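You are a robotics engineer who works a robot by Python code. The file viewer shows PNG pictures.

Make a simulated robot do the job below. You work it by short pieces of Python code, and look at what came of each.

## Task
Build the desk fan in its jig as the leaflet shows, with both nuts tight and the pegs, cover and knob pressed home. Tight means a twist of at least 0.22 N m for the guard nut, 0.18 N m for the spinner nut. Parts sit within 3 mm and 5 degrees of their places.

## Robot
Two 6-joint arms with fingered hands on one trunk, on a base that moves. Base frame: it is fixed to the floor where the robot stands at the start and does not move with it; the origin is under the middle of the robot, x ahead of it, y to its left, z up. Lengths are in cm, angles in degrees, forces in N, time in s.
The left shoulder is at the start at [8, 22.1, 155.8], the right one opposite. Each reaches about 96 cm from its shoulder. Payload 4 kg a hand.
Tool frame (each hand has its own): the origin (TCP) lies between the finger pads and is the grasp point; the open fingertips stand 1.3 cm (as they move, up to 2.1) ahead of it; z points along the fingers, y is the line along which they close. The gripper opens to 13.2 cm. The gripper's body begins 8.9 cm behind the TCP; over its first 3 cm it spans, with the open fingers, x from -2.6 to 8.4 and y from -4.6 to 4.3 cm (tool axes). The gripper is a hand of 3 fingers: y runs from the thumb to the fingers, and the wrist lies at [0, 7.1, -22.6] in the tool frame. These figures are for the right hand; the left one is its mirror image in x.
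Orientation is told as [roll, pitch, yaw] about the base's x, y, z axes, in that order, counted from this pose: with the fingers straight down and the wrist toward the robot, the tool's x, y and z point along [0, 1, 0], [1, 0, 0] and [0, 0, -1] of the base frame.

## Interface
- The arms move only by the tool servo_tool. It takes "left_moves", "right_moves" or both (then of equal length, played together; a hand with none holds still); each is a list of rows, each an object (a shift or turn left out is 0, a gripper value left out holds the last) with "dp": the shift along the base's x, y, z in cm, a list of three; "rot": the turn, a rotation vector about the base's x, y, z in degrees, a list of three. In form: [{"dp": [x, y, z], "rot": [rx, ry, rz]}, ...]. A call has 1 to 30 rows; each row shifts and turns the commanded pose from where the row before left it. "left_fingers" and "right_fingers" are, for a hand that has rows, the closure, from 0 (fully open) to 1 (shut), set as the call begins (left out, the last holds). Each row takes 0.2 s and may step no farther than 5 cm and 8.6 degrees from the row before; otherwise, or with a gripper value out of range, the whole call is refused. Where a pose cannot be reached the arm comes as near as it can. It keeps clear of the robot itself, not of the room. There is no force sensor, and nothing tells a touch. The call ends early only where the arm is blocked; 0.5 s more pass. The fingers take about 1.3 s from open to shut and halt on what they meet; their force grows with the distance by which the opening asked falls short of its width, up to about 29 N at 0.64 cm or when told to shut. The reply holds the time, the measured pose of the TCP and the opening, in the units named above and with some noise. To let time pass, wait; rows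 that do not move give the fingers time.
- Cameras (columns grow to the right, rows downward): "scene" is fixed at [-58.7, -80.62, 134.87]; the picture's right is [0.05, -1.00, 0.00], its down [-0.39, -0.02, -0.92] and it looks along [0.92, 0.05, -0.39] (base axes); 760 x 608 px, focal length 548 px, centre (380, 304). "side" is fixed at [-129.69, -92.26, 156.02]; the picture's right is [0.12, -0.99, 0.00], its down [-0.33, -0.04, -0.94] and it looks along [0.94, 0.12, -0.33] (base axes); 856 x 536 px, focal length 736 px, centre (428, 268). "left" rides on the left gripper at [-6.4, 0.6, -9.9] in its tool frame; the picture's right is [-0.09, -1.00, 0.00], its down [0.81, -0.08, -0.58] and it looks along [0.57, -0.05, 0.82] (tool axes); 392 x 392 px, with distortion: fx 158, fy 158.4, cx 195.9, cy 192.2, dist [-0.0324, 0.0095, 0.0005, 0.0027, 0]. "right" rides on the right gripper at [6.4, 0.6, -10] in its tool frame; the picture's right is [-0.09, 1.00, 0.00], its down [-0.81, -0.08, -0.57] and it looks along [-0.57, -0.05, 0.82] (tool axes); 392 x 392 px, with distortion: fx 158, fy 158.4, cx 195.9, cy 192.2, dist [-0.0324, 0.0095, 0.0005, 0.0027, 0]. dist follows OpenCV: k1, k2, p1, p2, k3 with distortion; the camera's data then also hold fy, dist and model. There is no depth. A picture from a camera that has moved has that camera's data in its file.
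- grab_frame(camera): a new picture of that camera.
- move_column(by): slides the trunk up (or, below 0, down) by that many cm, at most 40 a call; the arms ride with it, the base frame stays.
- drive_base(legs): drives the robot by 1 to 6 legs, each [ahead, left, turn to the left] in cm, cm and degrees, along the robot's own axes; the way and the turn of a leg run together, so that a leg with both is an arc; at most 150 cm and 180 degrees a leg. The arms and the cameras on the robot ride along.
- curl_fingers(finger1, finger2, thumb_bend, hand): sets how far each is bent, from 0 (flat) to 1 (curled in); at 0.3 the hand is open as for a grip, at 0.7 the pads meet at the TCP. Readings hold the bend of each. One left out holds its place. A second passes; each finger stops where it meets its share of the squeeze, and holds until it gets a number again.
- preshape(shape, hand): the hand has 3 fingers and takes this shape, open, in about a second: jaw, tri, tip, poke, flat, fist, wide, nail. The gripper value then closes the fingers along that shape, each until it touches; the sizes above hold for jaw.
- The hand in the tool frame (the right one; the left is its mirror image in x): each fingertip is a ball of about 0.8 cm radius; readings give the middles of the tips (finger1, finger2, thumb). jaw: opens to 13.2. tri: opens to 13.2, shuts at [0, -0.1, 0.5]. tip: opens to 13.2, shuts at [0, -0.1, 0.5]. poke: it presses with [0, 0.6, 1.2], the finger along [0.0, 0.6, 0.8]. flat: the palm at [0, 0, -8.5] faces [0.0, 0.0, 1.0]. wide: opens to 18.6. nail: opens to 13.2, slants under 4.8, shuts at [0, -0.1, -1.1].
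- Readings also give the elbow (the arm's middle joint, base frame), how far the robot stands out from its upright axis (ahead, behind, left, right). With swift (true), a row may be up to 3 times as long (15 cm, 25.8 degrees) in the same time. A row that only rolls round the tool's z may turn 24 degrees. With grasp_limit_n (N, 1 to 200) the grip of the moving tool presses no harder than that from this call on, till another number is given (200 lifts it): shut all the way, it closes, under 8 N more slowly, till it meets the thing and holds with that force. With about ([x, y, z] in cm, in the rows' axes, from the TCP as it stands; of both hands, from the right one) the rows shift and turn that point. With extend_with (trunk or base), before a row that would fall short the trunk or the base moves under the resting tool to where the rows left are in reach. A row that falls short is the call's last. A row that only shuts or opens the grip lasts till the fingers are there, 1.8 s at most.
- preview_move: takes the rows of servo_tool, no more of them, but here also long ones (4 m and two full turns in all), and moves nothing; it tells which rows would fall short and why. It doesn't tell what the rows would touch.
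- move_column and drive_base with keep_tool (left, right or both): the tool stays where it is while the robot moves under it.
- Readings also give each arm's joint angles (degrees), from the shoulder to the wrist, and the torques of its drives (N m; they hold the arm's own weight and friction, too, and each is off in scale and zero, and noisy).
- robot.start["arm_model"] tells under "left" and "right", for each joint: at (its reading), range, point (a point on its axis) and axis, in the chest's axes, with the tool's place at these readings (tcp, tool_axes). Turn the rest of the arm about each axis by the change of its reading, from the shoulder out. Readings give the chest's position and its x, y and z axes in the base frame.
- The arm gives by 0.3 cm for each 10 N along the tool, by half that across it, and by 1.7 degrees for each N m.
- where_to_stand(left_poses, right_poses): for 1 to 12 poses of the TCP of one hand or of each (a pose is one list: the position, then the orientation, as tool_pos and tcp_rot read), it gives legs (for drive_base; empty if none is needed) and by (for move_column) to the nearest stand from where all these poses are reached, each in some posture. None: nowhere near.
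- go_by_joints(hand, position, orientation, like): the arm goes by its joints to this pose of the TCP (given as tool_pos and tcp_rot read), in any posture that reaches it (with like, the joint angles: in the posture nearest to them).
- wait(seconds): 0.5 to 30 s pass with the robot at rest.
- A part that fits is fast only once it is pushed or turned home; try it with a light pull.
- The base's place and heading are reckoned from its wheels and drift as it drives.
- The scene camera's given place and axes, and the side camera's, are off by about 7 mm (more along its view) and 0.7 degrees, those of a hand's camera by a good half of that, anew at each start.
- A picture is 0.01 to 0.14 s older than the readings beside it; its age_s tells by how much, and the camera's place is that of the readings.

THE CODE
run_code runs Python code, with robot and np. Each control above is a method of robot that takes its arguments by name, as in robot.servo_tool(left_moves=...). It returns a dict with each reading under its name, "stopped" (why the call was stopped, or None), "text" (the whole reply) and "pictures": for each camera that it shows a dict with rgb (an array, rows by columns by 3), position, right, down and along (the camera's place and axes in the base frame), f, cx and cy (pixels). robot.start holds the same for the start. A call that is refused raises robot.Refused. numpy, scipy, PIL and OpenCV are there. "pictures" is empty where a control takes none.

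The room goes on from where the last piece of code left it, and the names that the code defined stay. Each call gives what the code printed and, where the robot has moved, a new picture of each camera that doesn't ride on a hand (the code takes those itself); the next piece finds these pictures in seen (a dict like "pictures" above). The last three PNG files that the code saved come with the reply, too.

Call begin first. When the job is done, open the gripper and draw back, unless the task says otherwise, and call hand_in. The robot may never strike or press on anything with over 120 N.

Request:
begin()

```text
The code runs in /workdir/runs/start0.
t: 0.0
left_tool_pos: [59.23, -3.8, 98.58]
left_tcp_rot: [-0.1, 0.0, 0.0]
left_opening: 13.17
left_shape: jaw
left_bend: [0.3, 0.3, 0.3]
left_fingertips: [[-1.23, 7.42, 0.52], [1.18, 7.42, 0.52], [0.0, -7.5, 0.39]]
left_joint angles: [-24.1, 56.6, 0.0, 10.2, 15.6, -103.4, 22.7]
left_joint torques: [0.32, 23.26, 0.09, 4.53, 0.2, -0.53, 0.03]
left_elbow: [38.71, 8.39, 138.39]
right_tool_pos: [59.94, -22.18, 94.21]
right_tcp_rot: [0.1, 0.2, 0.0]
right_opening: 13.19
right_shape: jaw
right_bend: [0.3, 0.3, 0.3]
right_fingertips: [[1.21, 7.41, 0.45], [-1.26, 7.44, 0.5], [0.03, -7.45, 0.4]]
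right_joint angles: [0.0, 38.7, 0.0, 37.4, 0.0, -116.0, 0.0]
right_joint torques: [0.43, 20.02, -1.55, 6.05, 0.05, -0.51, -0.17]
right_elbow: [34.23, -22.03, 129.12]
trunk travel left (down, up): [-81.1, 2.9]
robot x, y, heading: [-0.01, -0.05, -0.1]
stands out: [72.6, 29.0, 31.4, 29.4]
chest position: [0.54, -0.12, 155.66]
chest axes: [[1.0, 0.0, -0.0037], [0.0, 1.0, 0.0008], [0.0037, -0.0008, 1.0]]
at 0 s; pictures: scene, side
```

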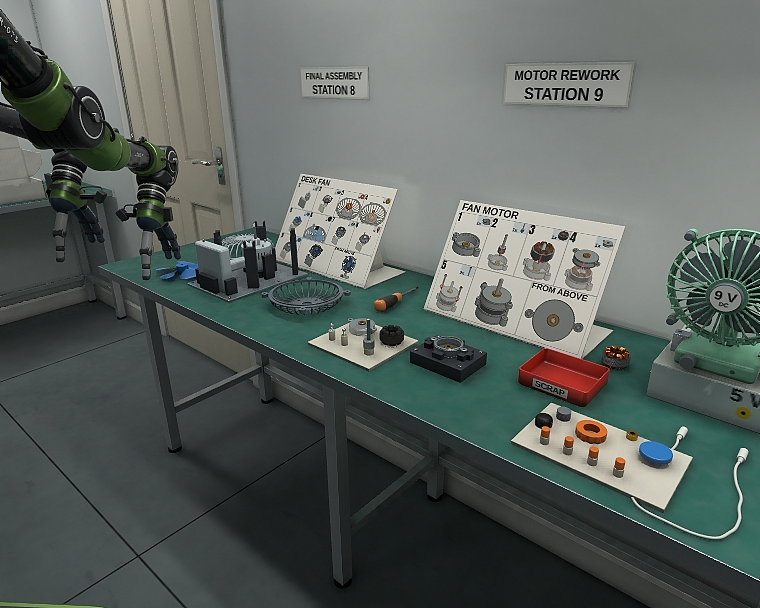

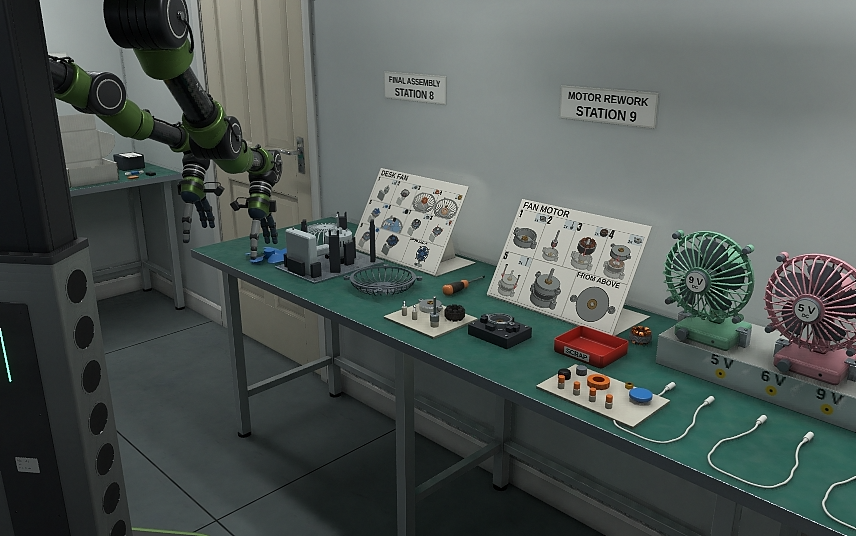

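```python
import numpy as np, cv2
from PIL import Image
print(robot.start.keys())
print(robot.start['arm_model'])
for k,v in robot.start['pictures'].items():
    print(k,{a:b for a,b in v.items() if a!='rgb'})
def save(p,name,s=2,crop=None):
    im=p['rgb'] if isinstance(p,dict) else p
    if crop: im=im[crop[1]:crop[3],crop[0]:crop[2]]
    im=cv2.resize(np.ascontiguousarray(im),None,fx=s,fy=s,interpolation=cv2.INTER_CUBIC)
    Image.fromarray(im).save(name)
r=robot.grab_frame(camera='left'); print(r['text']); L=r['pictures']['left']
r=robot.grab_frame(camera='right'); R=r['pictures']['right']
print({a:b for a,b in L.items() if a!='rgb'})
save(L,'l.png');save(R,'r.png')
save(robot.start['pictures']['scene'],'s.png',4,(150,160,430,340))
```

```text
dict_keys(['stopped', 'text', 't', 'left_tool_pos', 'left_tcp_rot', 'left_opening', 'left_shape', 'left_bend', 'left_fingertips', 'left_joint angles', 'left_joint torques', 'left_elbow', 'right_tool_pos', 'right_tcp_rot', 'right_opening', 'right_shape', 'right_bend', 'right_fingertips', 'right_joint angles', 'right_joint torques', 'right_elbow', 'trunk travel left (down, up)', 'robot x, y, heading', 'stands out', 'chest position', 'chest axes', 'pictures', 'arm_model'])
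{'left': {'at': [-24.08, 56.6, 0.0, 10.17, 15.6, -103.43, 22.66], 'range': [[-107.0, 107.0], [-66.0, 124.0], [0.0, 0.0], [2.0, 147.0], [-164.0, 164.0], [-115.0, 115.0], [-172.0, 172.0]], 'point': [[7.39, 22.22, 10.38], [7.43, 22.21, 0.02], [16.03, 18.37, -6.13], [37.98, 8.57, -17.33], [45.83, 5.07, -25.1], [65.37, -3.66, -34.19], [60.92, -3.67, -39.6]], 'axis': [[-0.0037, 0.0008, 1.0], [-0.408, -0.913, -0.0008], [0.0, 0.0, 0.0], [-0.408, -0.913, -0.0008], [-0.8404, 0.3753, 0.3911], [-0.2971, -0.9224, 0.2467], [0.6361, 0.0015, 0.7716]], 'slides': [False, False, False, False, False, False, False], 'tcp': [58.5, -3.7, -56.82], 'tool_axes': [[-0.0002, 1.0, -0.0018], [1.0, 0.0003, 0.0087], [0.0087, -0.0018, -1.0]]}, 'right': {'at': [0.0, 38.72, 0.0, 37.39, -0.01, -115.97, 0.0], 'range': [[-107.0, 107.0], [-66.0, 124.0], [0.0, 0.0], [2.0, 147.0], [-164.0, 164.0], [-115.0, 115.0], [-172.0, 172.0]], 'point': [[7.39, -21.95, 10.42], [7.43, -21.96, 0.06], [14.5, -21.97, -8.69], [33.94, -21.98, -26.73], [43.68, -21.99, -33.0], [66.28, -21.99, -38.5], [61.81, -22.0, -43.89]], 'axis': [[0.0037, -0.0008, -1.0], [-0.0001, -1.0, 0.0008], [0.0, 0.0, 0.0], [-0.0001, -1.0, 0.0008], [0.9716, -0.0002, -0.2365], [0.0, -1.0, 0.0009], [-0.6381, -0.0007, -0.77]], 'slides': [False, False, False, False, False, False, False], 'tcp': [59.35, -22.01, -61.11], 'tool_axes': [[0.0, 1.0, -0.0009], [1.0, 0.0, 0.0061], [0.0061, -0.0009, -1.0]]}}
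scene {'position': array([-58.7 , -80.62, 134.87]), 'right': array([ 0.054 , -0.9985,  0.    ]), 'down': array([-0.3917, -0.0212, -0.9198]), 'along': array([ 0.9185,  0.0497, -0.3923]), 'f': 547.9, 'cx': 380.0, 'cy': 304.0, 'age_s': 0.111}
right {'position': array([ 60.76, -15.79, 104.29]), 'right': array([ 0.9958, -0.0919, -0.0012]), 'down': array([-0.0746, -0.8147,  0.5752]), 'along': array([-0.0538, -0.5727, -0.818 ]), 'f': 158.0, 'cx': 195.9, 'cy': 192.2, 'fy': 158.4, 'dist': array([-0.0324,  0.0095,  0.0005,  0.0027,  0.    ]), 'model': 'radial', 'age_s': 0.1}
left {'position': array([ 59.85, -10.34, 108.5 ]), 'right': array([-0.9956, -0.0935, -0.002 ]), 'down': array([-0.0777,  0.8153,  0.5738]), 'along': array([-0.052 ,  0.5714, -0.819 ]), 'f': 158.0, 'cx': 195.9, 'cy': 192.2, 'fy': 158.4, 'dist': array([-0.0324,  0.0095,  0.0005,  0.0027,  0.    ]), 'model': 'radial', 'age_s': 0.121}
side {'position': array([-129.69,  -92.26,  156.02]), 'right': array([ 0.1235, -0.9923,  0.    ]), 'down': array([-0.328 , -0.0408, -0.9438]), 'along': array([ 0.9366,  0.1165, -0.3306]), 'f': 736.3, 'cx': 428.0, 'cy': 268.0, 'age_s': 0.13}
taken
{'position': array([ 59.85, -10.34, 108.5 ]), 'right': array([-0.9956, -0.0935, -0.002 ]), 'down': array([-0.0777,  0.8153,  0.5738]), 'along': array([-0.052 ,  0.5714, -0.819 ]), 'f': 158.0, 'cx': 195.9, 'cy': 192.2, 'fy': 158.4, 'dist': array([-0.0324,  0.0095,  0.0005,  0.0027,  0.    ]), 'model': 'radial', 'age_s': 0.121}
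at 0 s; pictures: l.png, r.png, s.png
```

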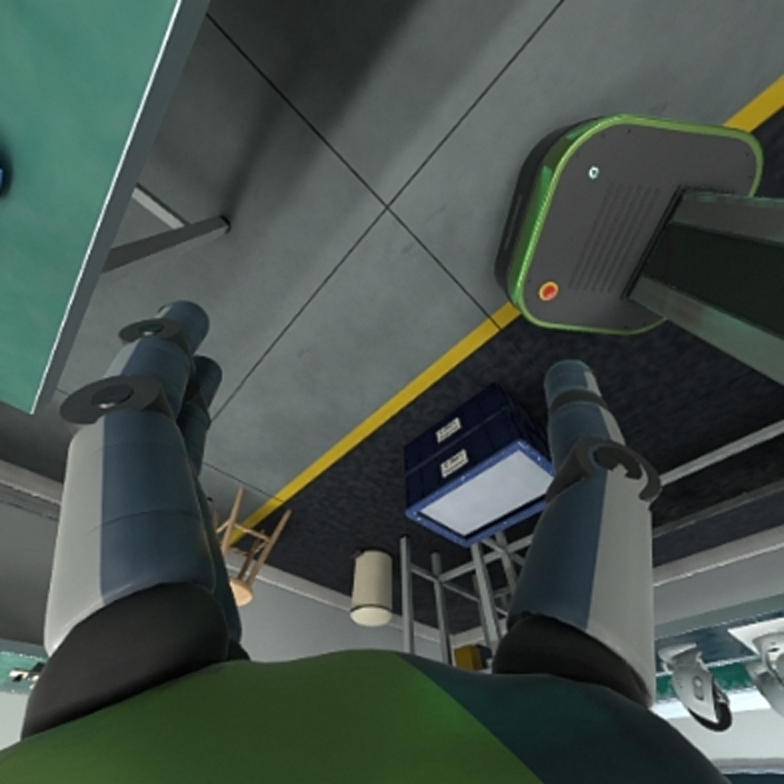

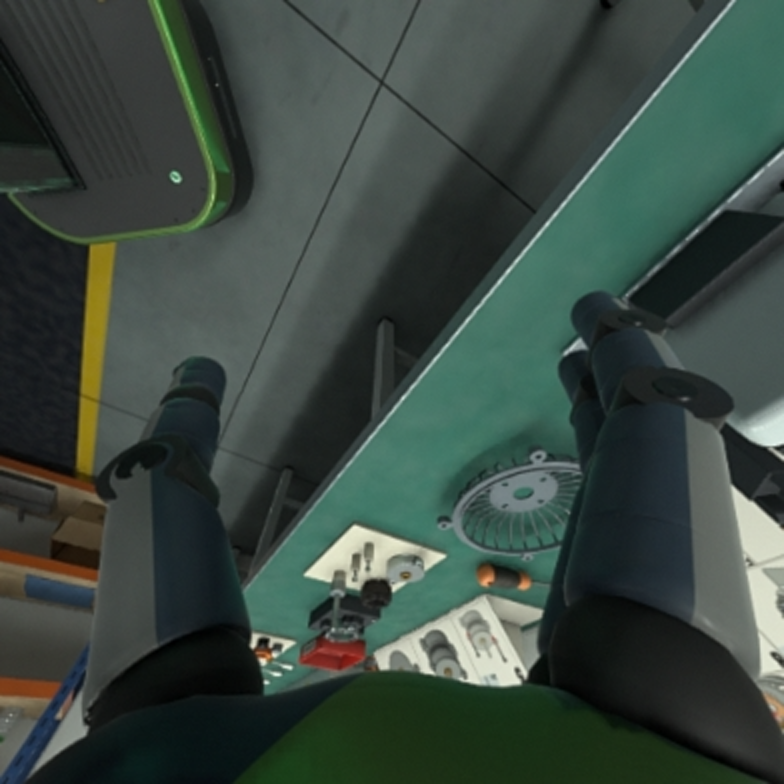

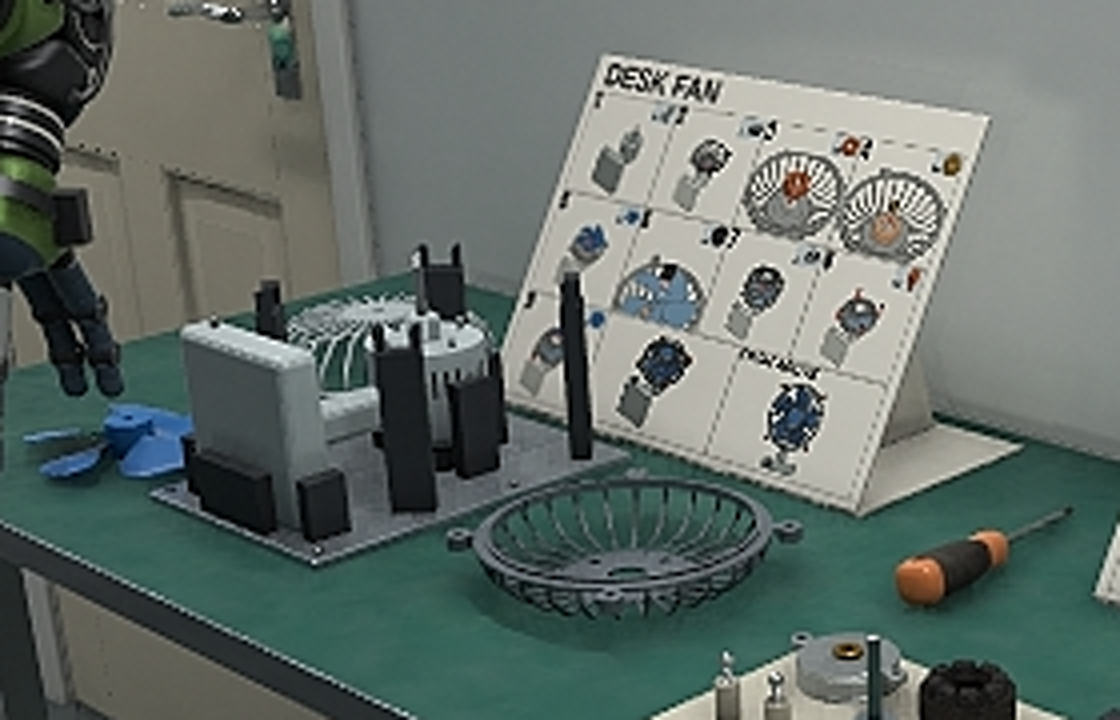

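```python
from scipy.spatial.transform import Rotation as Rot
np.set_printoptions(precision=2,suppress=True,linewidth=150)
def K(p): return np.array([[p['f'],0,p['cx']],[0,p.get('fy',p['f']),p['cy']],[0,0,1.]])
def Rm(p):
    M=np.array([p['right'],p['down'],p['along']]); U,_,V=np.linalg.svd(M); return U@V
def ray(p,u,v):
    x=cv2.undistortPoints(np.array([[[u,v]]],float),K(p),np.array(p.get('dist',np.zeros(5)),float))[0,0]
    d=Rm(p).T@np.array([x[0],x[1],1]); return np.array(p['position'],float),d/np.linalg.norm(d)
def proj(p,X):
    X=np.atleast_2d(np.array(X,float)); c=(X-p['position'])@Rm(p).T
    uv,_=cv2.projectPoints(c,np.zeros(3),np.zeros(3),K(p),np.array(p.get('dist',np.zeros(5)),float))
    return uv[:,0]
def onz(p,u,v,z):
    o,d=ray(p,u,v); return o+d*(z-o[2])/d[2]
def tri(*obs):
    A=np.zeros((3,3));b=np.zeros(3);rs=[]
    for p,u,v in obs:
        o,d=ray(p,u,v);M=np.eye(3)-np.outer(d,d);A+=M;b+=M@o;rs.append((o,M))
    X=np.linalg.solve(A,b); return X,np.array([np.linalg.norm(M@(X-o)) for o,M in rs])
S0=robot.start['pictures']['scene'];D0=robot.start['pictures']['side']
print('corner',tri((S0,99,266),(D0,191,250),(L,16,206)))
print('guard',tri((S0,307,303),(R,262,246)))
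print('screwdr',tri((S0,380,305),(D0,447,289),(R,244,288)))
print('plate c',tri((S0,307,343),(D0,384,317),(R,177,262)))
save(S0,'s.png',4,(490,380,760,560))
save(D0,'d.png',4,(230,160,490,310))
```

```text
corner (array([109.4 ,  22.95,  74.69]), array([0.36, 0.24, 0.16]))
guard (array([ 75.23, -53.82,  77.6 ]), array([0.09, 0.09]))
screwdr (array([ 71.33, -73.33,  79.23]), array([0.31, 0.61, 0.61]))
plate c (array([ 51.02, -58.08,  78.04]), array([0.04, 0.43, 0.43]))
at 0 s; pictures: s.png, d.png
```

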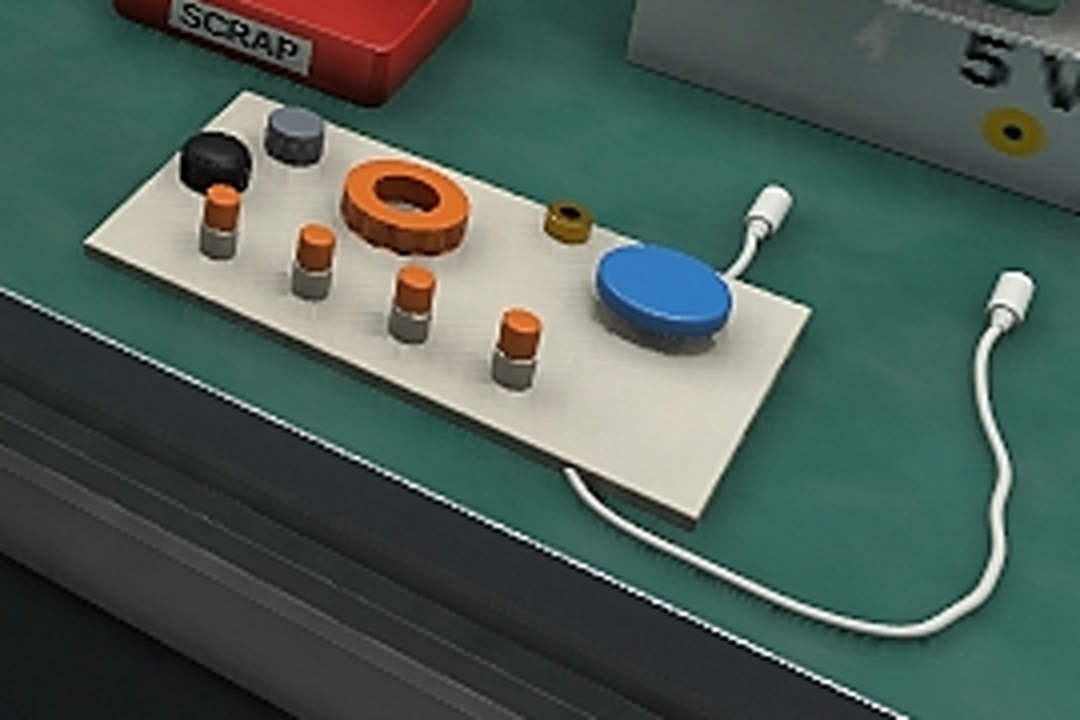

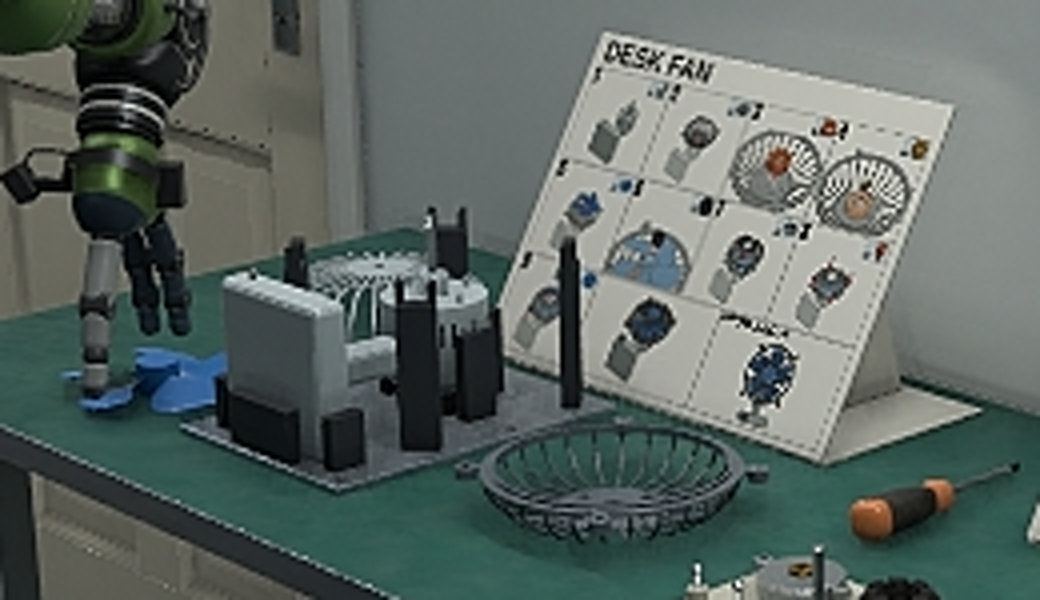

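```python
for z in (75,76.5):
    print(z)
    E=[onz(S0,u,v,z) for u,v in [(99,266),(330,381),(490,451),(717,560)]]
    print(np.array(E))
    E2=[onz(R,u/2,v/2,z) for u,v in [(730,10),(540,220),(250,585)]]
    print(np.array(E2))
for n,a,b in [('tray c1',(511,441),(537,386)),('tray c2',(663,510),(637,426)),('tray c3',(692,457),(669,399)),('nut',(591,427),(598,379)),('cover',(656,451),(640,394)),('spinner',(544,417),(564,372)),('knob',(564,411),(581,368)),('shaft',(254,222),(337,213)),('jigcorner',(229,301),(314,282)),('blade',(182,263),(270,250)),('leafletTL',(301,174),(381,168)),('leafletBR',(365,289),(436,276))]:
    print(n,*tri((S0,*a),(D0,*b)),onz(S0,*a,76))
```

```text
75
[[ 108.6    22.04   75.  ]
 [  39.85  -64.8    75.  ]
 [  18.52  -95.28   75.  ]
 [  -2.72 -122.45   75.  ]]
[[ 82.3   -9.84  75.  ]
 [ 72.69 -20.71  75.  ]
 [ 24.11 -85.02  75.  ]]
76.5
[[ 104.41   19.47   76.5 ]
 [  37.38  -65.19   76.5 ]
 [  16.58  -94.91   76.5 ]
 [  -4.12 -121.4    76.5 ]]
[[ 81.2  -10.15  76.5 ]
 [ 72.08 -20.46  76.5 ]
 [ 25.99 -81.48  76.5 ]]
tray c1 [ 18.42 -98.47  77.1 ] [0.21 0.21] [ 20.15 -99.01  76.  ]
tray c2 [   4.44 -118.11   76.62] [0.07 0.07] [   5.03 -118.43   76.  ]
tray c3 [  14.28 -126.15   78.17] [0.27 0.27] [  17.47 -128.22   76.  ]
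nut [  20.08 -111.88   79.06] [0.4 0.4] [  25.   -114.01   76.  ]
cover [  13.7  -120.02   79.39] [0.41 0.41] [  18.73 -122.9    76.  ]
spinner [  22.76 -104.6    78.95] [0.42 0.42] [  27.67 -106.27   76.  ]
knob [  24.2  -108.4    79.41] [0.34 0.34] [  29.84 -110.45   76.  ]
shaft [116.46 -29.27  88.49] [0.15 0.15] [164.34 -15.31  76.  ]
jigcorner [ 84.74 -29.01  73.78] [0.27 0.27] [ 78.99 -31.21  76.  ]
blade [107.13  -7.    76.9 ] [0.18 0.18] [110.25  -5.61  76.  ]
leafletTL [129.77 -43.07 102.13] [0.24 0.24] [280.78 -13.41  76.  ]
leafletBR [ 80.59 -68.77  79.54] [0.28 0.28] [ 90.07 -68.18  76.  ]
at 0 s; pictures: none, as the robot has not moved
```

```python
import time, pickle
R0=np.array([[0,1,0],[1,0,0],[0,0,-1.]]).T
def rpy2R(a): return Rot.from_euler('xyz',a,degrees=True).as_matrix()@R0
def R2rpy(M): return Rot.from_matrix(M@R0.T).as_euler('xyz',degrees=True)
ST=dict(robot.start)
def upd(r):
    for k,v in r.items():
        if k not in('pictures',): ST[k]=v
    if r.get('stopped'): print('STOPPED:',r['stopped'])
    return r
def pose(h): return np.array(ST[h+'_tool_pos'],float),rpy2R(ST[h+'_tcp_rot'])
def show(h=None):
    for a in ([h] if h else ['left','right']):
        print(a,'t',ST['t'],'pos',ST[a+'_tool_pos'],'rot',ST[a+'_tcp_rot'],'open',ST[a+'_opening'],'q',ST[a+'_joint angles'])
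def rows_to(p0,M0,p1,M1,step=4.0,astep=7.5,n=None):
    dp=np.array(p1,float)-p0; rv=Rot.from_matrix(M1@M0.T).as_rotvec(degrees=True)
    if n is None: n=int(max(1,np.ceil(np.linalg.norm(dp)/step),np.ceil(np.linalg.norm(rv)/astep)))
    return [{'dp':(dp/n).tolist(),'rot':(rv/n).tolist()} for _ in range(n)]
def play(h,rows,**kw):
    r=None
    for i in range(0,len(rows),30):
        r=upd(robot.servo_tool(**{h+'_moves':rows[i:i+30]},**kw))
        if r.get('stopped'): break
    return r
AM=robot.start['arm_model']
def fk(h,q):
    m=AM[h]; T=np.eye(4)
    for i in range(7):
        ax=np.array(m['axis'][i],float)
        if np.linalg.norm(ax)<0.5: continue
        Rr=Rot.from_rotvec(ax/np.linalg.norm(ax)*np.radians(q[i]-m['at'][i])).as_matrix(); pt=np.array(m['point'][i])
        A=np.eye(4);A[:3,:3]=Rr;A[:3,3]=pt-Rr@pt; T=T@A
    B=np.eye(4);B[:3,:3]=np.array(m['tool_axes']).T;B[:3,3]=m['tcp']
    return T@B
def chestT():
    T=np.eye(4);T[:3,:3]=np.array(ST['chest axes']).T;T[:3,3]=ST['chest position'];return T
for h in('left','right'):
    T=chestT()@fk(h,ST[h+'_joint angles']);print(T[:3,3],R2rpy(T[:3,:3]))
r=robot.preview_move(left_moves=[{'dp':[-5,20,15]}],right_moves=[{'dp':[-5,0,19]}]);print(r['text'])
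```

```text
[58.85 -3.8  98.63] [-0.05 -0.34  0.03]
[ 59.64 -22.08  94.3 ] [ 0.  -0.1 -0. ]
left hand would fall short: row 1 (row 1: joint 5 at its end (1 is at the shoulder); short by 23.9 cm and 0.0 degrees; no clear posture reaches the last pose from here; with extend_with the robot looks for a place from which the rows are in reach)
right hand would fall short: row 1 (row 1: joint 5 at its end (1 is at the shoulder); short by 19.6 cm and 0.0 degrees; no clear posture reaches the last pose from here; with extend_with the robot looks for a place from which the rows are in reach)
left fingertips at the last pose, as now bent (base frame): [[61.3, 15.1, 113.3], [61.3, 17.5, 113.3], [46.4, 16.3, 113.4]]
right fingertips at the last pose, as now bent (base frame): [[62.2, -20.9, 112.9], [62.2, -23.3, 112.9], [47.3, -22.1, 113.0]]
at 0 s; pictures: scene, side
```

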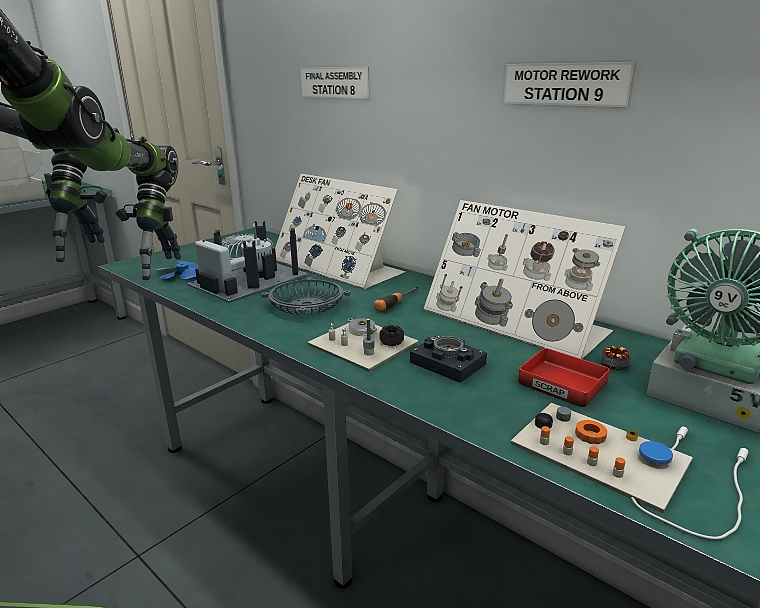

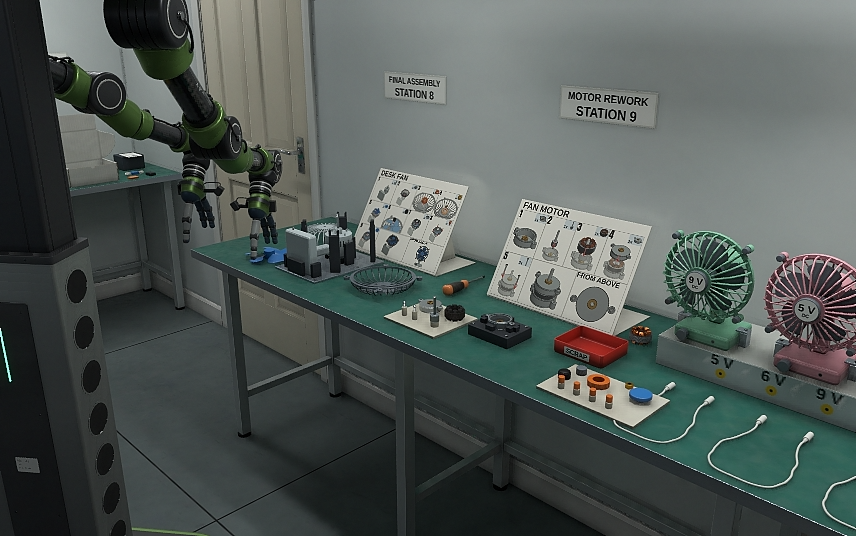

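```python
from scipy.optimize import least_squares
IDX=[0,1,3,4,5,6]
def ik(h,p,M,q0,CT=None):
    CT=chestT() if CT is None else CT
    Tg=np.eye(4);Tg[:3,:3]=M;Tg[:3,3]=p;Tg=np.linalg.inv(CT)@Tg
    q=np.array(q0,float)
    def f(x):
        q[IDX]=x;T=fk(h,q)
        return np.r_[T[:3,3]-Tg[:3,3],30*Rot.from_matrix(T[:3,:3]@Tg[:3,:3].T).as_rotvec()]
    s=least_squares(f,q[IDX].copy(),max_nfev=60);q[IDX]=s.x
    rg=np.array(AM[h]['range']);mg=np.minimum(q-rg[:,0],rg[:,1]-q)[IDX].min()
    return q.copy(),np.linalg.norm(s.fun),mg
def sweep(h,p,CT=None,yaws=range(0,181,30),q0=None):
    for sg in(1,-1):
        q=np.array(ST[h+'_joint angles'],float) if q0 is None else np.array(q0,float)
        for y in yaws:
            q,e,mg=ik(h,p,rpy2R([0,0,sg*y]),q,CT)
            print(sg*y,q.round(0),round(e,2),round(mg))
for p in([60,-22,90],[60,0,90],[50,-22,110]):
    print(p);sweep('right',p)
```

```text
[60, -22, 90]
0 [ -0.  48.   0.  12.   0. -99.   0.] 0.84 10
30 [ -4.  48.   0.  12. -17. -96. -23.] 0.3 10
60 [ -6.  58.   0. -11. -32. -75. -37.] 0.0 -13
90 [ -8.  64.   0. -27. -50. -56. -45.] 0.0 -29
120 [ -7.  67.   0. -39. -76. -38. -46.] 0.0 -41
150 [  -5.   69.    0.  -46. -118.  -24.  -32.] 0.0 -48
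180 [  -0.   69.    0.  -48. -180.  -19.   -0.] 0.0 -50
0 [ -0.  48.   0.  12.   0. -99.   0.] 0.84 10
-30 [  3.  48.   0.  12.  17. -96.  23.] 0.29 10
-60 [  6.  58.   0. -12.  32. -75.  37.] 0.0 -14
-90 [  8.  64.   0. -27.  51. -56.  45.] 0.0 -29
-120 [  7.  67.   0. -39.  76. -38.  46.] 0.0 -41
-150 [  4.  69.   0. -46. 118. -24.  32.] 0.0 -48
-180 [ -0.  69.   0. -48. 180. -19.  -0.] 0.0 -50
[60, 0, 90]
0 [-21.  49.   0.  12.  13. -96.  18.] 3.46 10
30 [-24.  50.   0.  12.  -4. -97.  -5.] 3.75 10
60 [-27.  49.   0.  12. -21. -93. -28.] 2.96 10
90 [-29.  48.   0.  12. -34. -83. -49.] 1.21 10
120 [-30.  36.   0.  34. -42. -75. -77.] 0.0 32
150 [ -29.   26.    0.   51.  -39.  -61. -106.] 0.0 49
180 [ -26.   21.    0.   59.  -23.  -46. -143.] 0.0 29
0 [-21.  49.   0.  12.  13. -96.  18.] 3.46 10
-30 [-18.  49.   0.  12.  28. -88.  40.] 2.12 10
-60 [-16.  48.   0.  12.  40. -75.  60.] 0.0 10
-90 [-16.  61.   0. -21.  59. -46.  61.] 0.0 -23
-120 [-18.  65.   0. -32.  88. -25.  58.] 0.0 -34
-150 [-22.  66.   0. -37. 153. -11.  21.] 0.0 -39
-180 [-26.  66.   0. -35. 250. -18. -49.] 0.0 -86
[50, -22, 110]
0 [  -0.   20.    0.   95.    0. -155.    0.] 0.0 -40
30 [  -4.   19.    0.   96.  -32. -148.  -48.] 0.0 -33
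60 [  -8.   16.    0.  101.  -45. -134.  -80.] 0.0 -19
90 [ -10.   11.    0.  108.  -46. -117. -103.] 0.0 -2
120 [  -9.    6.    0.  114.  -38. -101. -125.] 0.0 14
150 [  -6.    2.    0.  119.  -22.  -87. -150.] 0.0 22
180 [  -0.   -0.    0.  121.   -0.  -81. -180.] 0.0 -8
0 [  -0.   20.    0.   95.    0. -155.    0.] 0.0 -40
-30 [   4.   19.    0.   96.   32. -148.   49.] 0.0 -33
-60 [   8.   16.    0.  101.   45. -134.   80.] 0.0 -19
-90 [   9.   11.    0.  108.   46. -117.  103.] 0.0 -2
-120 [   9.    6.    0.  114.   38. -101.  125.] 0.0 14
-150 [  5.   1.   0. 119.  22. -87. 150.] 0.0 22
-180 [ -0.  -0.   0. 121.  -0. -81. 180.] 0.0 -8
at 0 s; pictures: none, as the robot has not moved
```

```python
def ik(h,p,M,q0,CT=None):
    CT=chestT() if CT is None else CT
    Tg=np.eye(4);Tg[:3,:3]=M;Tg[:3,3]=p;Tg=np.linalg.inv(CT)@Tg
    q=np.array(q0,float)
    def f(x):
        q[IDX]=x;T=fk(h,q)
        return np.r_[T[:3,3]-Tg[:3,3],30*Rot.from_matrix(T[:3,:3]@Tg[:3,:3].T).as_rotvec()]
    x0=q[IDX].copy();x0[2]=max(x0[2],25)
    lb=-np.ones(6)*720;lb[2]=12
    s=least_squares(f,x0,max_nfev=60,bounds=(lb,np.ones(6)*720));q[IDX]=s.x
    rg=np.array(AM[h]['range']);mg=np.minimum(q-rg[:,0],rg[:,1]-q)[IDX].min()
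    return q.copy(),np.linalg.norm(s.fun),mg
lm=[{'dp':[-1,18,0],'rot':[0,0,-115]},{'dp':[-6,8,10]}]
rm=[{'dp':[-2,0,2],'rot':[0,0,115]},{'dp':[-6,0,12]}]
r=robot.preview_move(left_moves=lm,right_moves=rm);print(r['text'])
```

```text
left hand would fall short: row 1 (row 1: joint 5 at its end (1 is at the shoulder); short by 14.7 cm and 93.0 degrees; another posture of the arm reaches the last pose; with extend_with the robot looks for a place from which the rows are in reach)
right hand would fall short: row 1 (row 1: joint 5 at its end (1 is at the shoulder); short by 2.7 cm and 102.0 degrees; another posture of the arm reaches the last pose; with extend_with the robot looks for a place from which the rows are in reach)
left fingertips at the last pose, as now bent (base frame): [[47.6, 16.1, 108.3], [49.8, 15.1, 108.3], [55.0, 29.1, 108.4]]
right fingertips at the last pose, as now bent (base frame): [[47.6, -15.9, 107.9], [49.8, -14.9, 107.9], [55.0, -28.9, 108.0]]
at 0 s; pictures: scene, side
```

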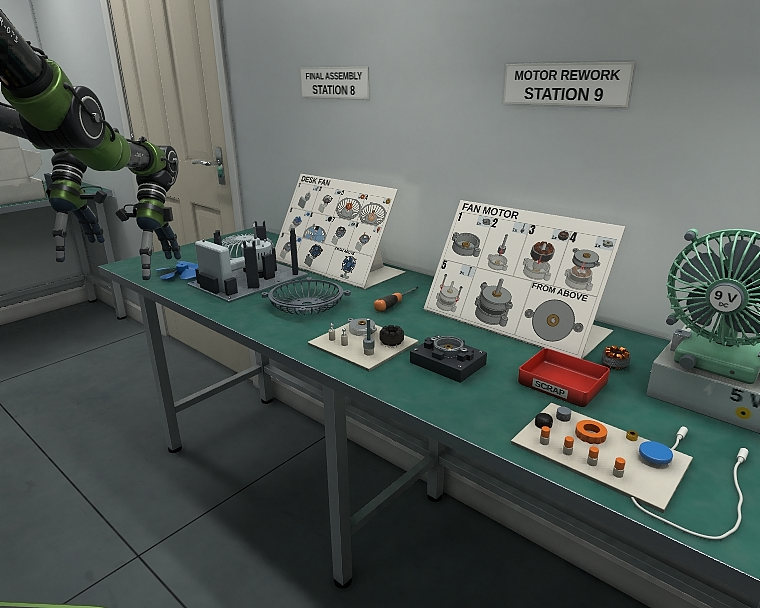

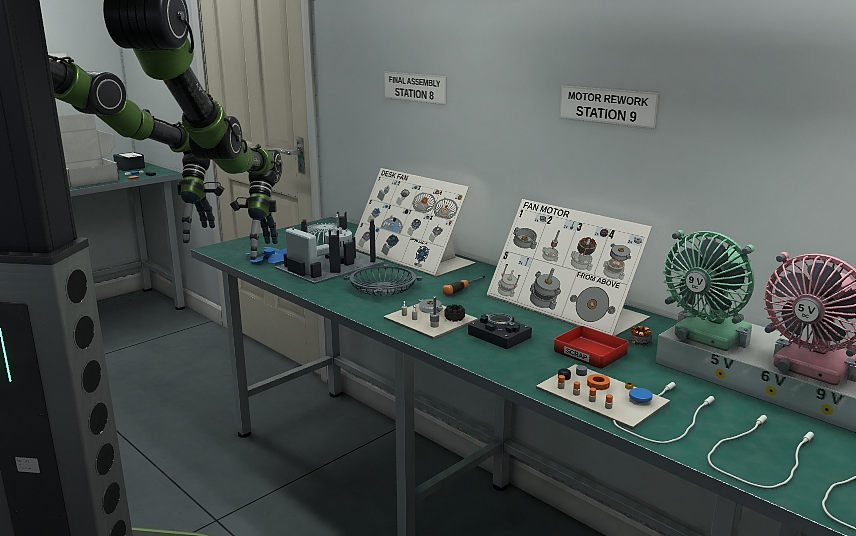

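```python
def path_rows(h,wps,step=4.0,astep=7.5):
    p,M=pose(h);rows=[]
    for p1,M1 in wps:
        p1=np.array(p1,float); M1=rpy2R(M1) if np.ndim(M1)==1 else M1
        rows+=rows_to(p,M,p1,M1,step,astep);p,M=p1,M1
    return rows
def prev(h,wps):
    p,M=pose(h);rows=[]
    for p1,M1 in wps:
        p1=np.array(p1,float); M1=rpy2R(M1) if np.ndim(M1)==1 else M1
        rows+=rows_to(p,M,p1,M1,n=1);p,M=p1,M1
    t=robot.preview_move(**{h+'_moves':rows})['text'].split('\n')[0]
    return t
Ry=lambda a:Rot.from_euler('y',a,degrees=True).as_matrix()
Rz=lambda a:Rot.from_euler('z',a,degrees=True).as_matrix()
Rx=lambda a:Rot.from_euler('x',a,degrees=True).as_matrix()
wl=[([62,12,102],Ry(-30)@R0),([58,22,108],Ry(-30)@Rz(-110)@R0)]
wr=[([62,-22,102],Ry(-30)@R0),([58,-22,108],Ry(-30)@Rz(110)@R0)]
print(prev('left',wl));print(prev('right',wr))
```

```text
left hand would fall short: row 1, 2 (row 1: joint 5 at its end (1 is at the shoulder); short by 14.1 cm and 26.0 degrees; another posture of the arm reaches the last pose; with extend_with the robot looks for a place from which the rows are in reach)
right hand would fall short: row 1, 2 (row 1: joint 5 at its end (1 is at the shoulder); short by 8.0 cm and 30.0 degrees; another posture of the arm reaches the last pose; with extend_with the robot looks for a place from which the rows are in reach)
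at 0 s; pictures: scene, side
```

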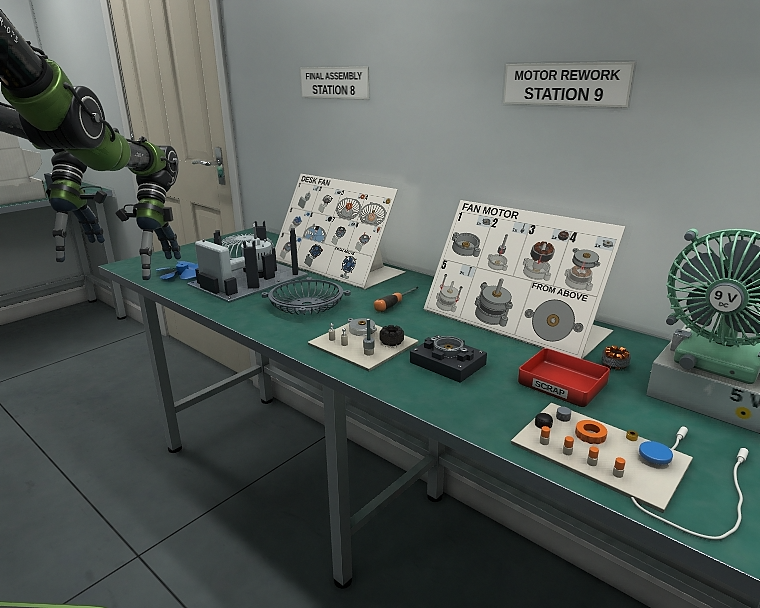

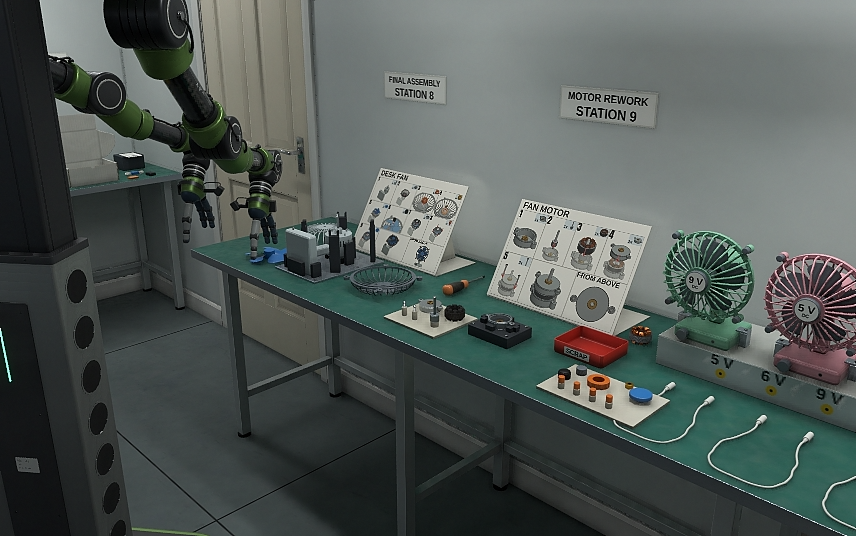

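```python
def jpath(h,q1,n=None):
    q0=np.array(ST[h+'_joint angles'],float);CT=chestT()
    n=n or int(np.abs(q1-q0).max()/3)+2
    return [CT@fk(h,q0+(q1-q0)*i/n) for i in range(n+1)]
def jrows(h,q1,n=None):
    Ts=jpath(h,q1,n);rows=[]
    for a,b in zip(Ts[:-1],Ts[1:]): rows+=rows_to(a[:3,3],a[:3,:3],b[:3,3],b[:3,:3],4.5,8)
    return rows
qr,e,m=ik('right',[52,-24,110],rpy2R([0,0,120]),[-9,6,0,114,-38,-101,-125]);print(qr,e,m)
ql,e,m=ik('left',[52,24,110],rpy2R([0,0,-120]),[9,6,0,114,38,-101,125]);print(ql,e,m)
for h,q in(('left',ql),('right',qr)):
    for T in jpath(h,q,8):print(h,T[:3,3],R2rpy(T[:3,:3]))
```

```text
[  -5.93    8.14    0.    111.25  -36.39  -98.47 -126.45] 3.9088170423798963e-14 16.526008842996788
[ -5.94   8.11   0.   111.28 -36.39 -98.48 233.56] 3.500634343419561e-14 -61.55689074435526
left [58.85 -3.8  98.63] [-0.05 -0.34  0.03]
left [62.34  3.76 98.64] [ 16.05 -12.68  20.18]
left [ 63.15  10.76 100.42] [ 23.98 -29.23  41.99]
left [ 61.42  16.24 102.84] [ 19.92 -45.29  71.18]
left [ 58.08  19.73 104.85] [ -0.6  -52.96 114.83]
left [ 54.54  21.35 105.98] [-21.5  -45.49 159.39]
left [ 52.11  21.87 106.53] [ -25.75  -29.15 -169.46]
left [ 51.4   22.4  107.46] [ -17.35  -12.18 -144.65]
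left [ 52.  24. 110.] [   0.    0. -120.]
right [ 59.64 -22.08  94.3 ] [ 0.  -0.1 -0. ]
right [ 61.49 -20.78  95.03] [ 4.04 -7.6  14.22]
right [ 62.35 -19.62  96.35] [  4.86 -14.09  29.32]
right [ 62.24 -18.81  98.06] [  3.03 -18.47  45.52]
right [ 61.26 -18.5  100.  ] [ -0.32 -19.88  62.37]
right [ 59.59 -18.83 102.1 ] [ -3.52 -18.08  78.87]
right [ 57.39 -19.88 104.4 ] [ -5.06 -13.51  94.09]
right [ 54.83 -21.62 106.99] [ -4.    -7.12 107.72]
right [ 52. -24. 110.] [  0.   0. 120.]
at 0 s; pictures: none, as the robot has not moved
```

```python
ql,e,m=ik('left',[52,24,110],rpy2R([0,0,-120]),qr);print(ql,e,m)
for T in jpath('left',ql,8):print(T[:3,3],R2rpy(T[:3,:3]))
r=play('left',jrows('left',ql,30));show('left')
r=play('right',jrows('right',qr,30));show('right')
print(r['text'])
```

```text
[  -5.94    8.11    0.    111.28  -36.39  -98.48 -126.44] 1.5439896829225253e-12 16.51897253416095
[58.85 -3.8  98.63] [-0.05 -0.34  0.03]
[62.79 -3.16 98.06] [ -6.8   -9.84 -14.49]
[65.18 -1.78 98.46] [ -8.41 -18.83 -29.99]
[66.01  0.45 99.45] [ -5.4  -25.14 -47.31]
[ 65.4    3.61 100.77] [  0.4  -27.04 -65.84]
[ 63.57   7.67 102.36] [  5.77 -24.07 -83.4 ]
[ 60.67  12.56 104.29] [  7.98 -17.34 -98.21]
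[ 56.82  18.1  106.76] [   6.02   -8.71 -110.13]
[ 52.  24. 110.] [   0.   -0. -120.]
left t 7.3 pos [52.24, 24.12, 110.1] rot [0.0, 0.0, -119.9] open 13.17 q [-5.8, 7.8, 0.0, 111.9, -36.4, -98.5, -126.7]
right t 14.6 pos [52.26, -23.99, 110.07] rot [0.0, 0.0, 119.8] open 13.19 q [-6.0, 8.1, 0.0, 111.4, -36.5, -98.6, -126.2]
t: 14.6
left_tool_pos: [52.2, 24.12, 110.11]
left_tcp_rot: [0.0, 0.0, -119.9]
left_opening: 13.17
left_shape: jaw
left_bend: [0.3, 0.3, 0.3]
left_fingertips: [[-1.23, 7.42, 0.52], [1.18, 7.42, 0.52], [0.0, -7.5, 0.39]]
left_joint angles: [-5.8, 7.8, 0.0, 111.8, -36.4, -98.5, -126.7]
left_joint torques: [0.55, 11.93, 0.59, 6.36, -0.46, 0.23, 0.1]
left_elbow: [16.84, 20.98, 118.93]
right_tool_pos: [52.26, -23.99, 110.07]
right_tcp_rot: [0.0, 0.0, 119.8]
right_opening: 13.19
right_shape: jaw
right_bend: [0.3, 0.3, 0.3]
right_fingertips: [[1.21, 7.41, 0.45], [-1.26, 7.44, 0.5], [0.03, -7.45, 0.4]]
right_joint angles: [-6.0, 8.1, 0.0, 111.4, -36.5, -98.6, -126.2]
right_joint torques: [-0.26, 11.29, -2.13, 7.27, -0.3, 0.1, -0.22]
right_elbow: [17.08, -21.32, 119.11]
right joints allow a turn about the tool's z of: [30.0, -50.0]
trunk travel left (down, up): [-81.1, 2.9]
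robot x, y, heading: [-0.01, -0.05, -0.1]
stands out: [57.3, 29.0, 32.1, 31.9]
chest position: [0.3, 0.02, 155.84]
chest axes: [[1.0, 0.0, -0.0022], [0.0, 1.0, 0.0], [0.0022, 0.0, 1.0]]
at 15 s; pictures: scene, side
```

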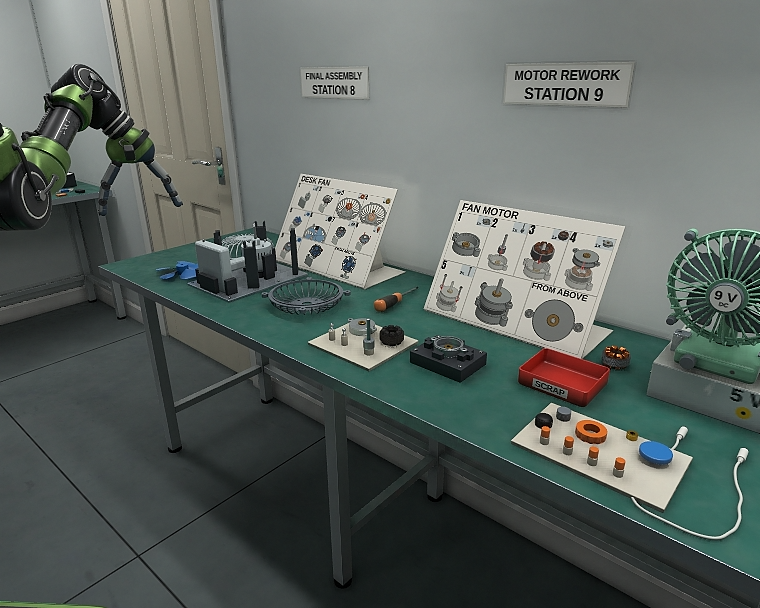

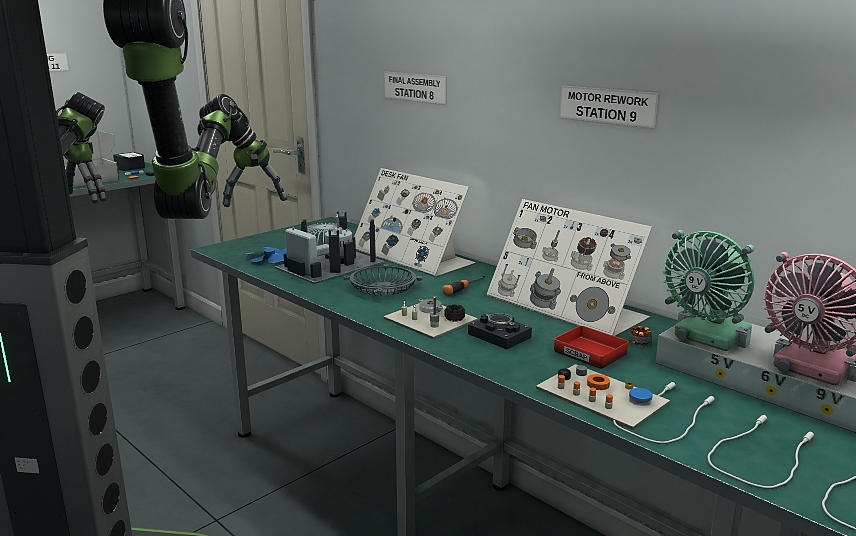

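```python
r=upd(robot.drive_base(legs=[[0,0,-37.6],[34,42,0]]));print(r['text'])
TH=-37.6
def W(p): return Rz(TH)@np.array(p,float)
def Bf(p): return Rz(-TH)@np.array(p,float)
def grab(c):
    p=robot.grab_frame(camera=c)['pictures'][c]
    if c in('left','right'): p['tp'],p['tM']=pose(c)
    return p
L=grab('left');R=grab('right');save(L,'l.png');save(R,'r.png')
```

```text
t: 20.0
left_tool_pos: [108.74, -0.51, 110.18]
left_tcp_rot: [-0.1, -0.2, -157.9]
left_opening: 13.17
left_shape: jaw
left_bend: [0.3, 0.3, 0.3]
left_fingertips: [[-1.23, 7.42, 0.52], [1.18, 7.42, 0.52], [0.0, -7.5, 0.39]]
left_joint angles: [-5.8, 7.8, 0.0, 111.8, -36.4, -98.5, -126.7]
left_joint torques: [0.63, 11.31, 0.31, 6.86, -0.44, 0.1, 0.0]
left_elbow: [79.29, 18.96, 119.32]
right_tool_pos: [79.3, -38.42, 110.0]
right_tcp_rot: [0.0, 0.0, 81.8]
right_opening: 13.19
right_shape: jaw
right_bend: [0.3, 0.3, 0.3]
right_fingertips: [[1.21, 7.41, 0.45], [-1.26, 7.44, 0.5], [0.03, -7.45, 0.4]]
right_joint angles: [-6.0, 8.0, 0.0, 111.5, -36.5, -98.7, -126.2]
right_joint torques: [-0.53, 10.5, -1.16, 6.98, -0.45, 0.16, -0.17]
right_elbow: [53.23, -14.55, 119.03]
trunk travel left (down, up): [-81.1, 2.9]
robot x, y, heading: [52.72, 12.32, -37.8]
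stands out: [57.3, 29.0, 32.2, 31.8]
chest position: [53.12, 12.25, 155.95]
chest axes: [[0.7897, -0.6135, -0.0029], [0.6135, 0.7897, -0.0006], [0.0026, -0.0013, 1.0]]
at 20 s; pictures: scene, side, l.png, r.png
```

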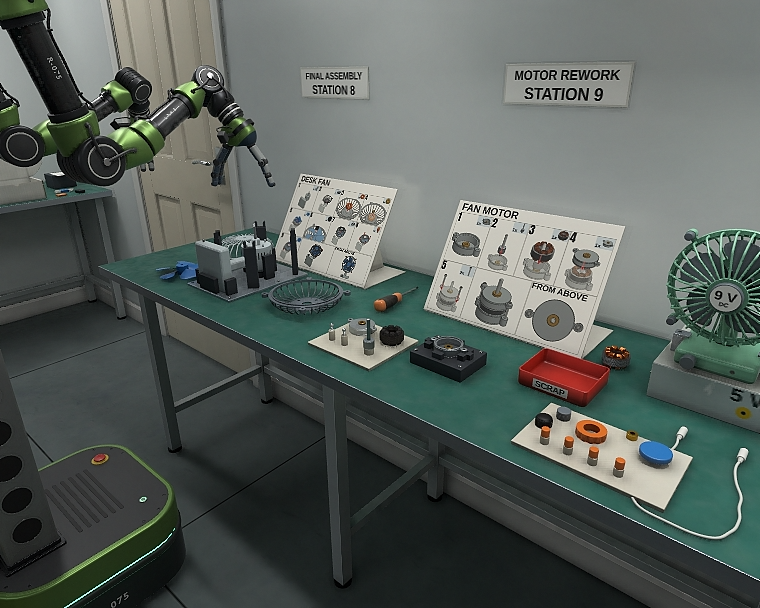

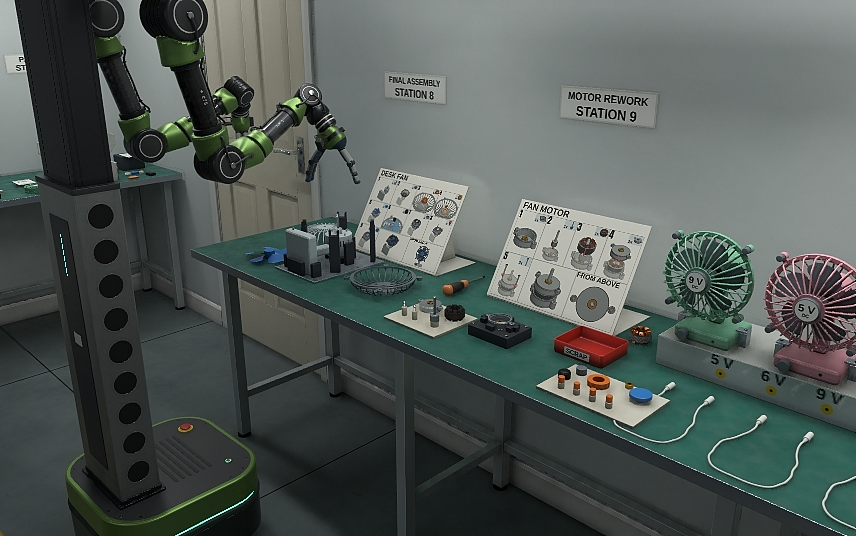

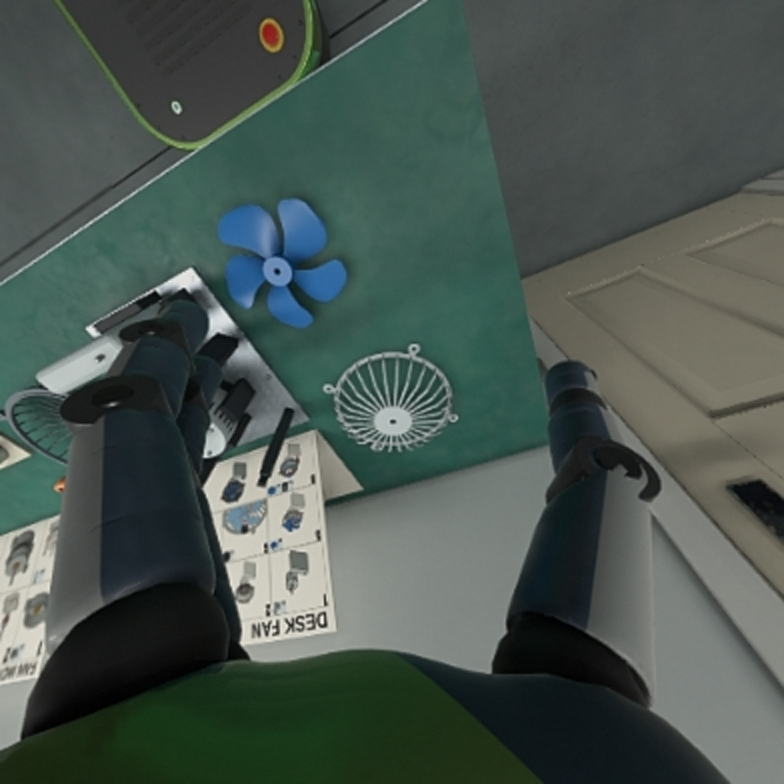

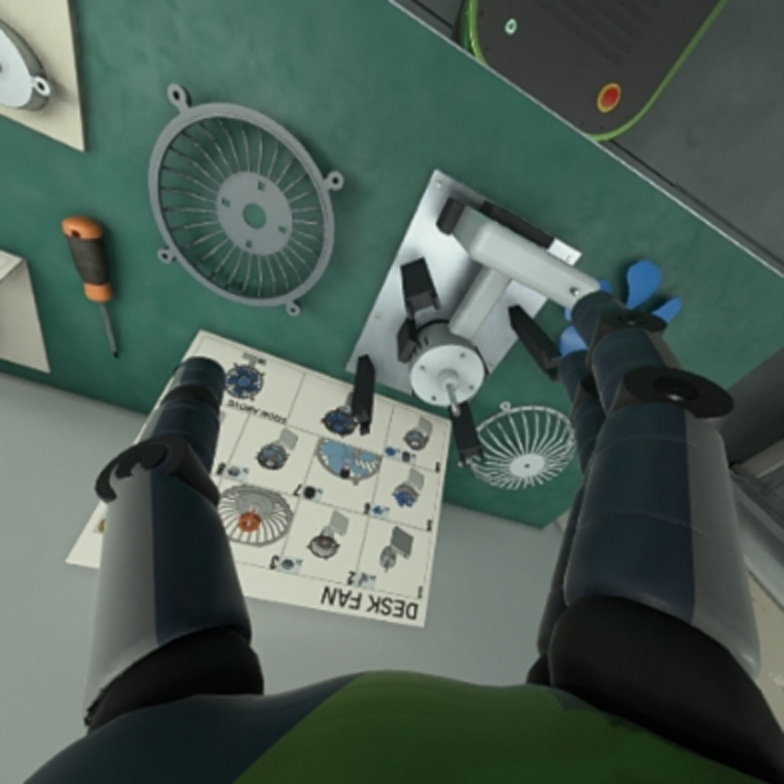

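```python
def tB(n,*o):
    X,e=tri(*o);print(n,Bf(X),e);return X
TL=tB('TL',(S0,301,174),(R,425/2,627/2),(L,335/2,632/2))
TR=tB('TR',(S0,397,189),(R,67/2,562/2),(D0,468,186))
BR=tB('BR',(S0,365,289),(R,201/2,331/2),(D0,436,276))
tB('jig FR',(S0,229,301),(R,437/2,170/2),(D0,314,282))
tB('jig FL',(S0,187.5,283),(R,582/2,255/2),(L,192/2,267/2))
tB('shaft',(S0,255,224),(R,457/2,412/2))
tB('knobstem',(S0,203.5,239.5),(R,580/2,296/2),(L,104/2,361/2))
tB('fguard',(R,527/2,465/2),(L,393/2,421/2))
tB('blade',(S0,182,263),(L,277/2,271/2))
tB('post',(S0,293,228),(R,362/2,430/2),(L,263/2,485/2))
tB('rguard',(S0,307,303),(R,254/2,215/2))
```

```text
TL [124.6   39.79 104.17] [0.81 0.51 0.46]
TR [124.02  -1.59 104.14] [0.28 0.62 0.41]
BR [109.7   -1.88  77.74] [0.12 0.45 0.52]
jig FR [78.84 20.11 77.82] [0.54 0.2  0.34]
jig FL [79.2  40.73 78.11] [0.51 0.55 0.17]
shaft [98.15 31.24 93.16] [0.19 0.19]
knobstem [82.57 34.51 91.93] [0.66 0.66 0.39]
fguard [110.39  55.08  82.81] [0.19 0.19]
blade [84.38 51.23 80.19] [0.1 0.1]
post [111.38  27.73  87.26] [2.88 3.35 2.48]
rguard [91.52  2.33 78.04] [0.05 0.05]
at 20 s; pictures: none, as the robot has not moved
```

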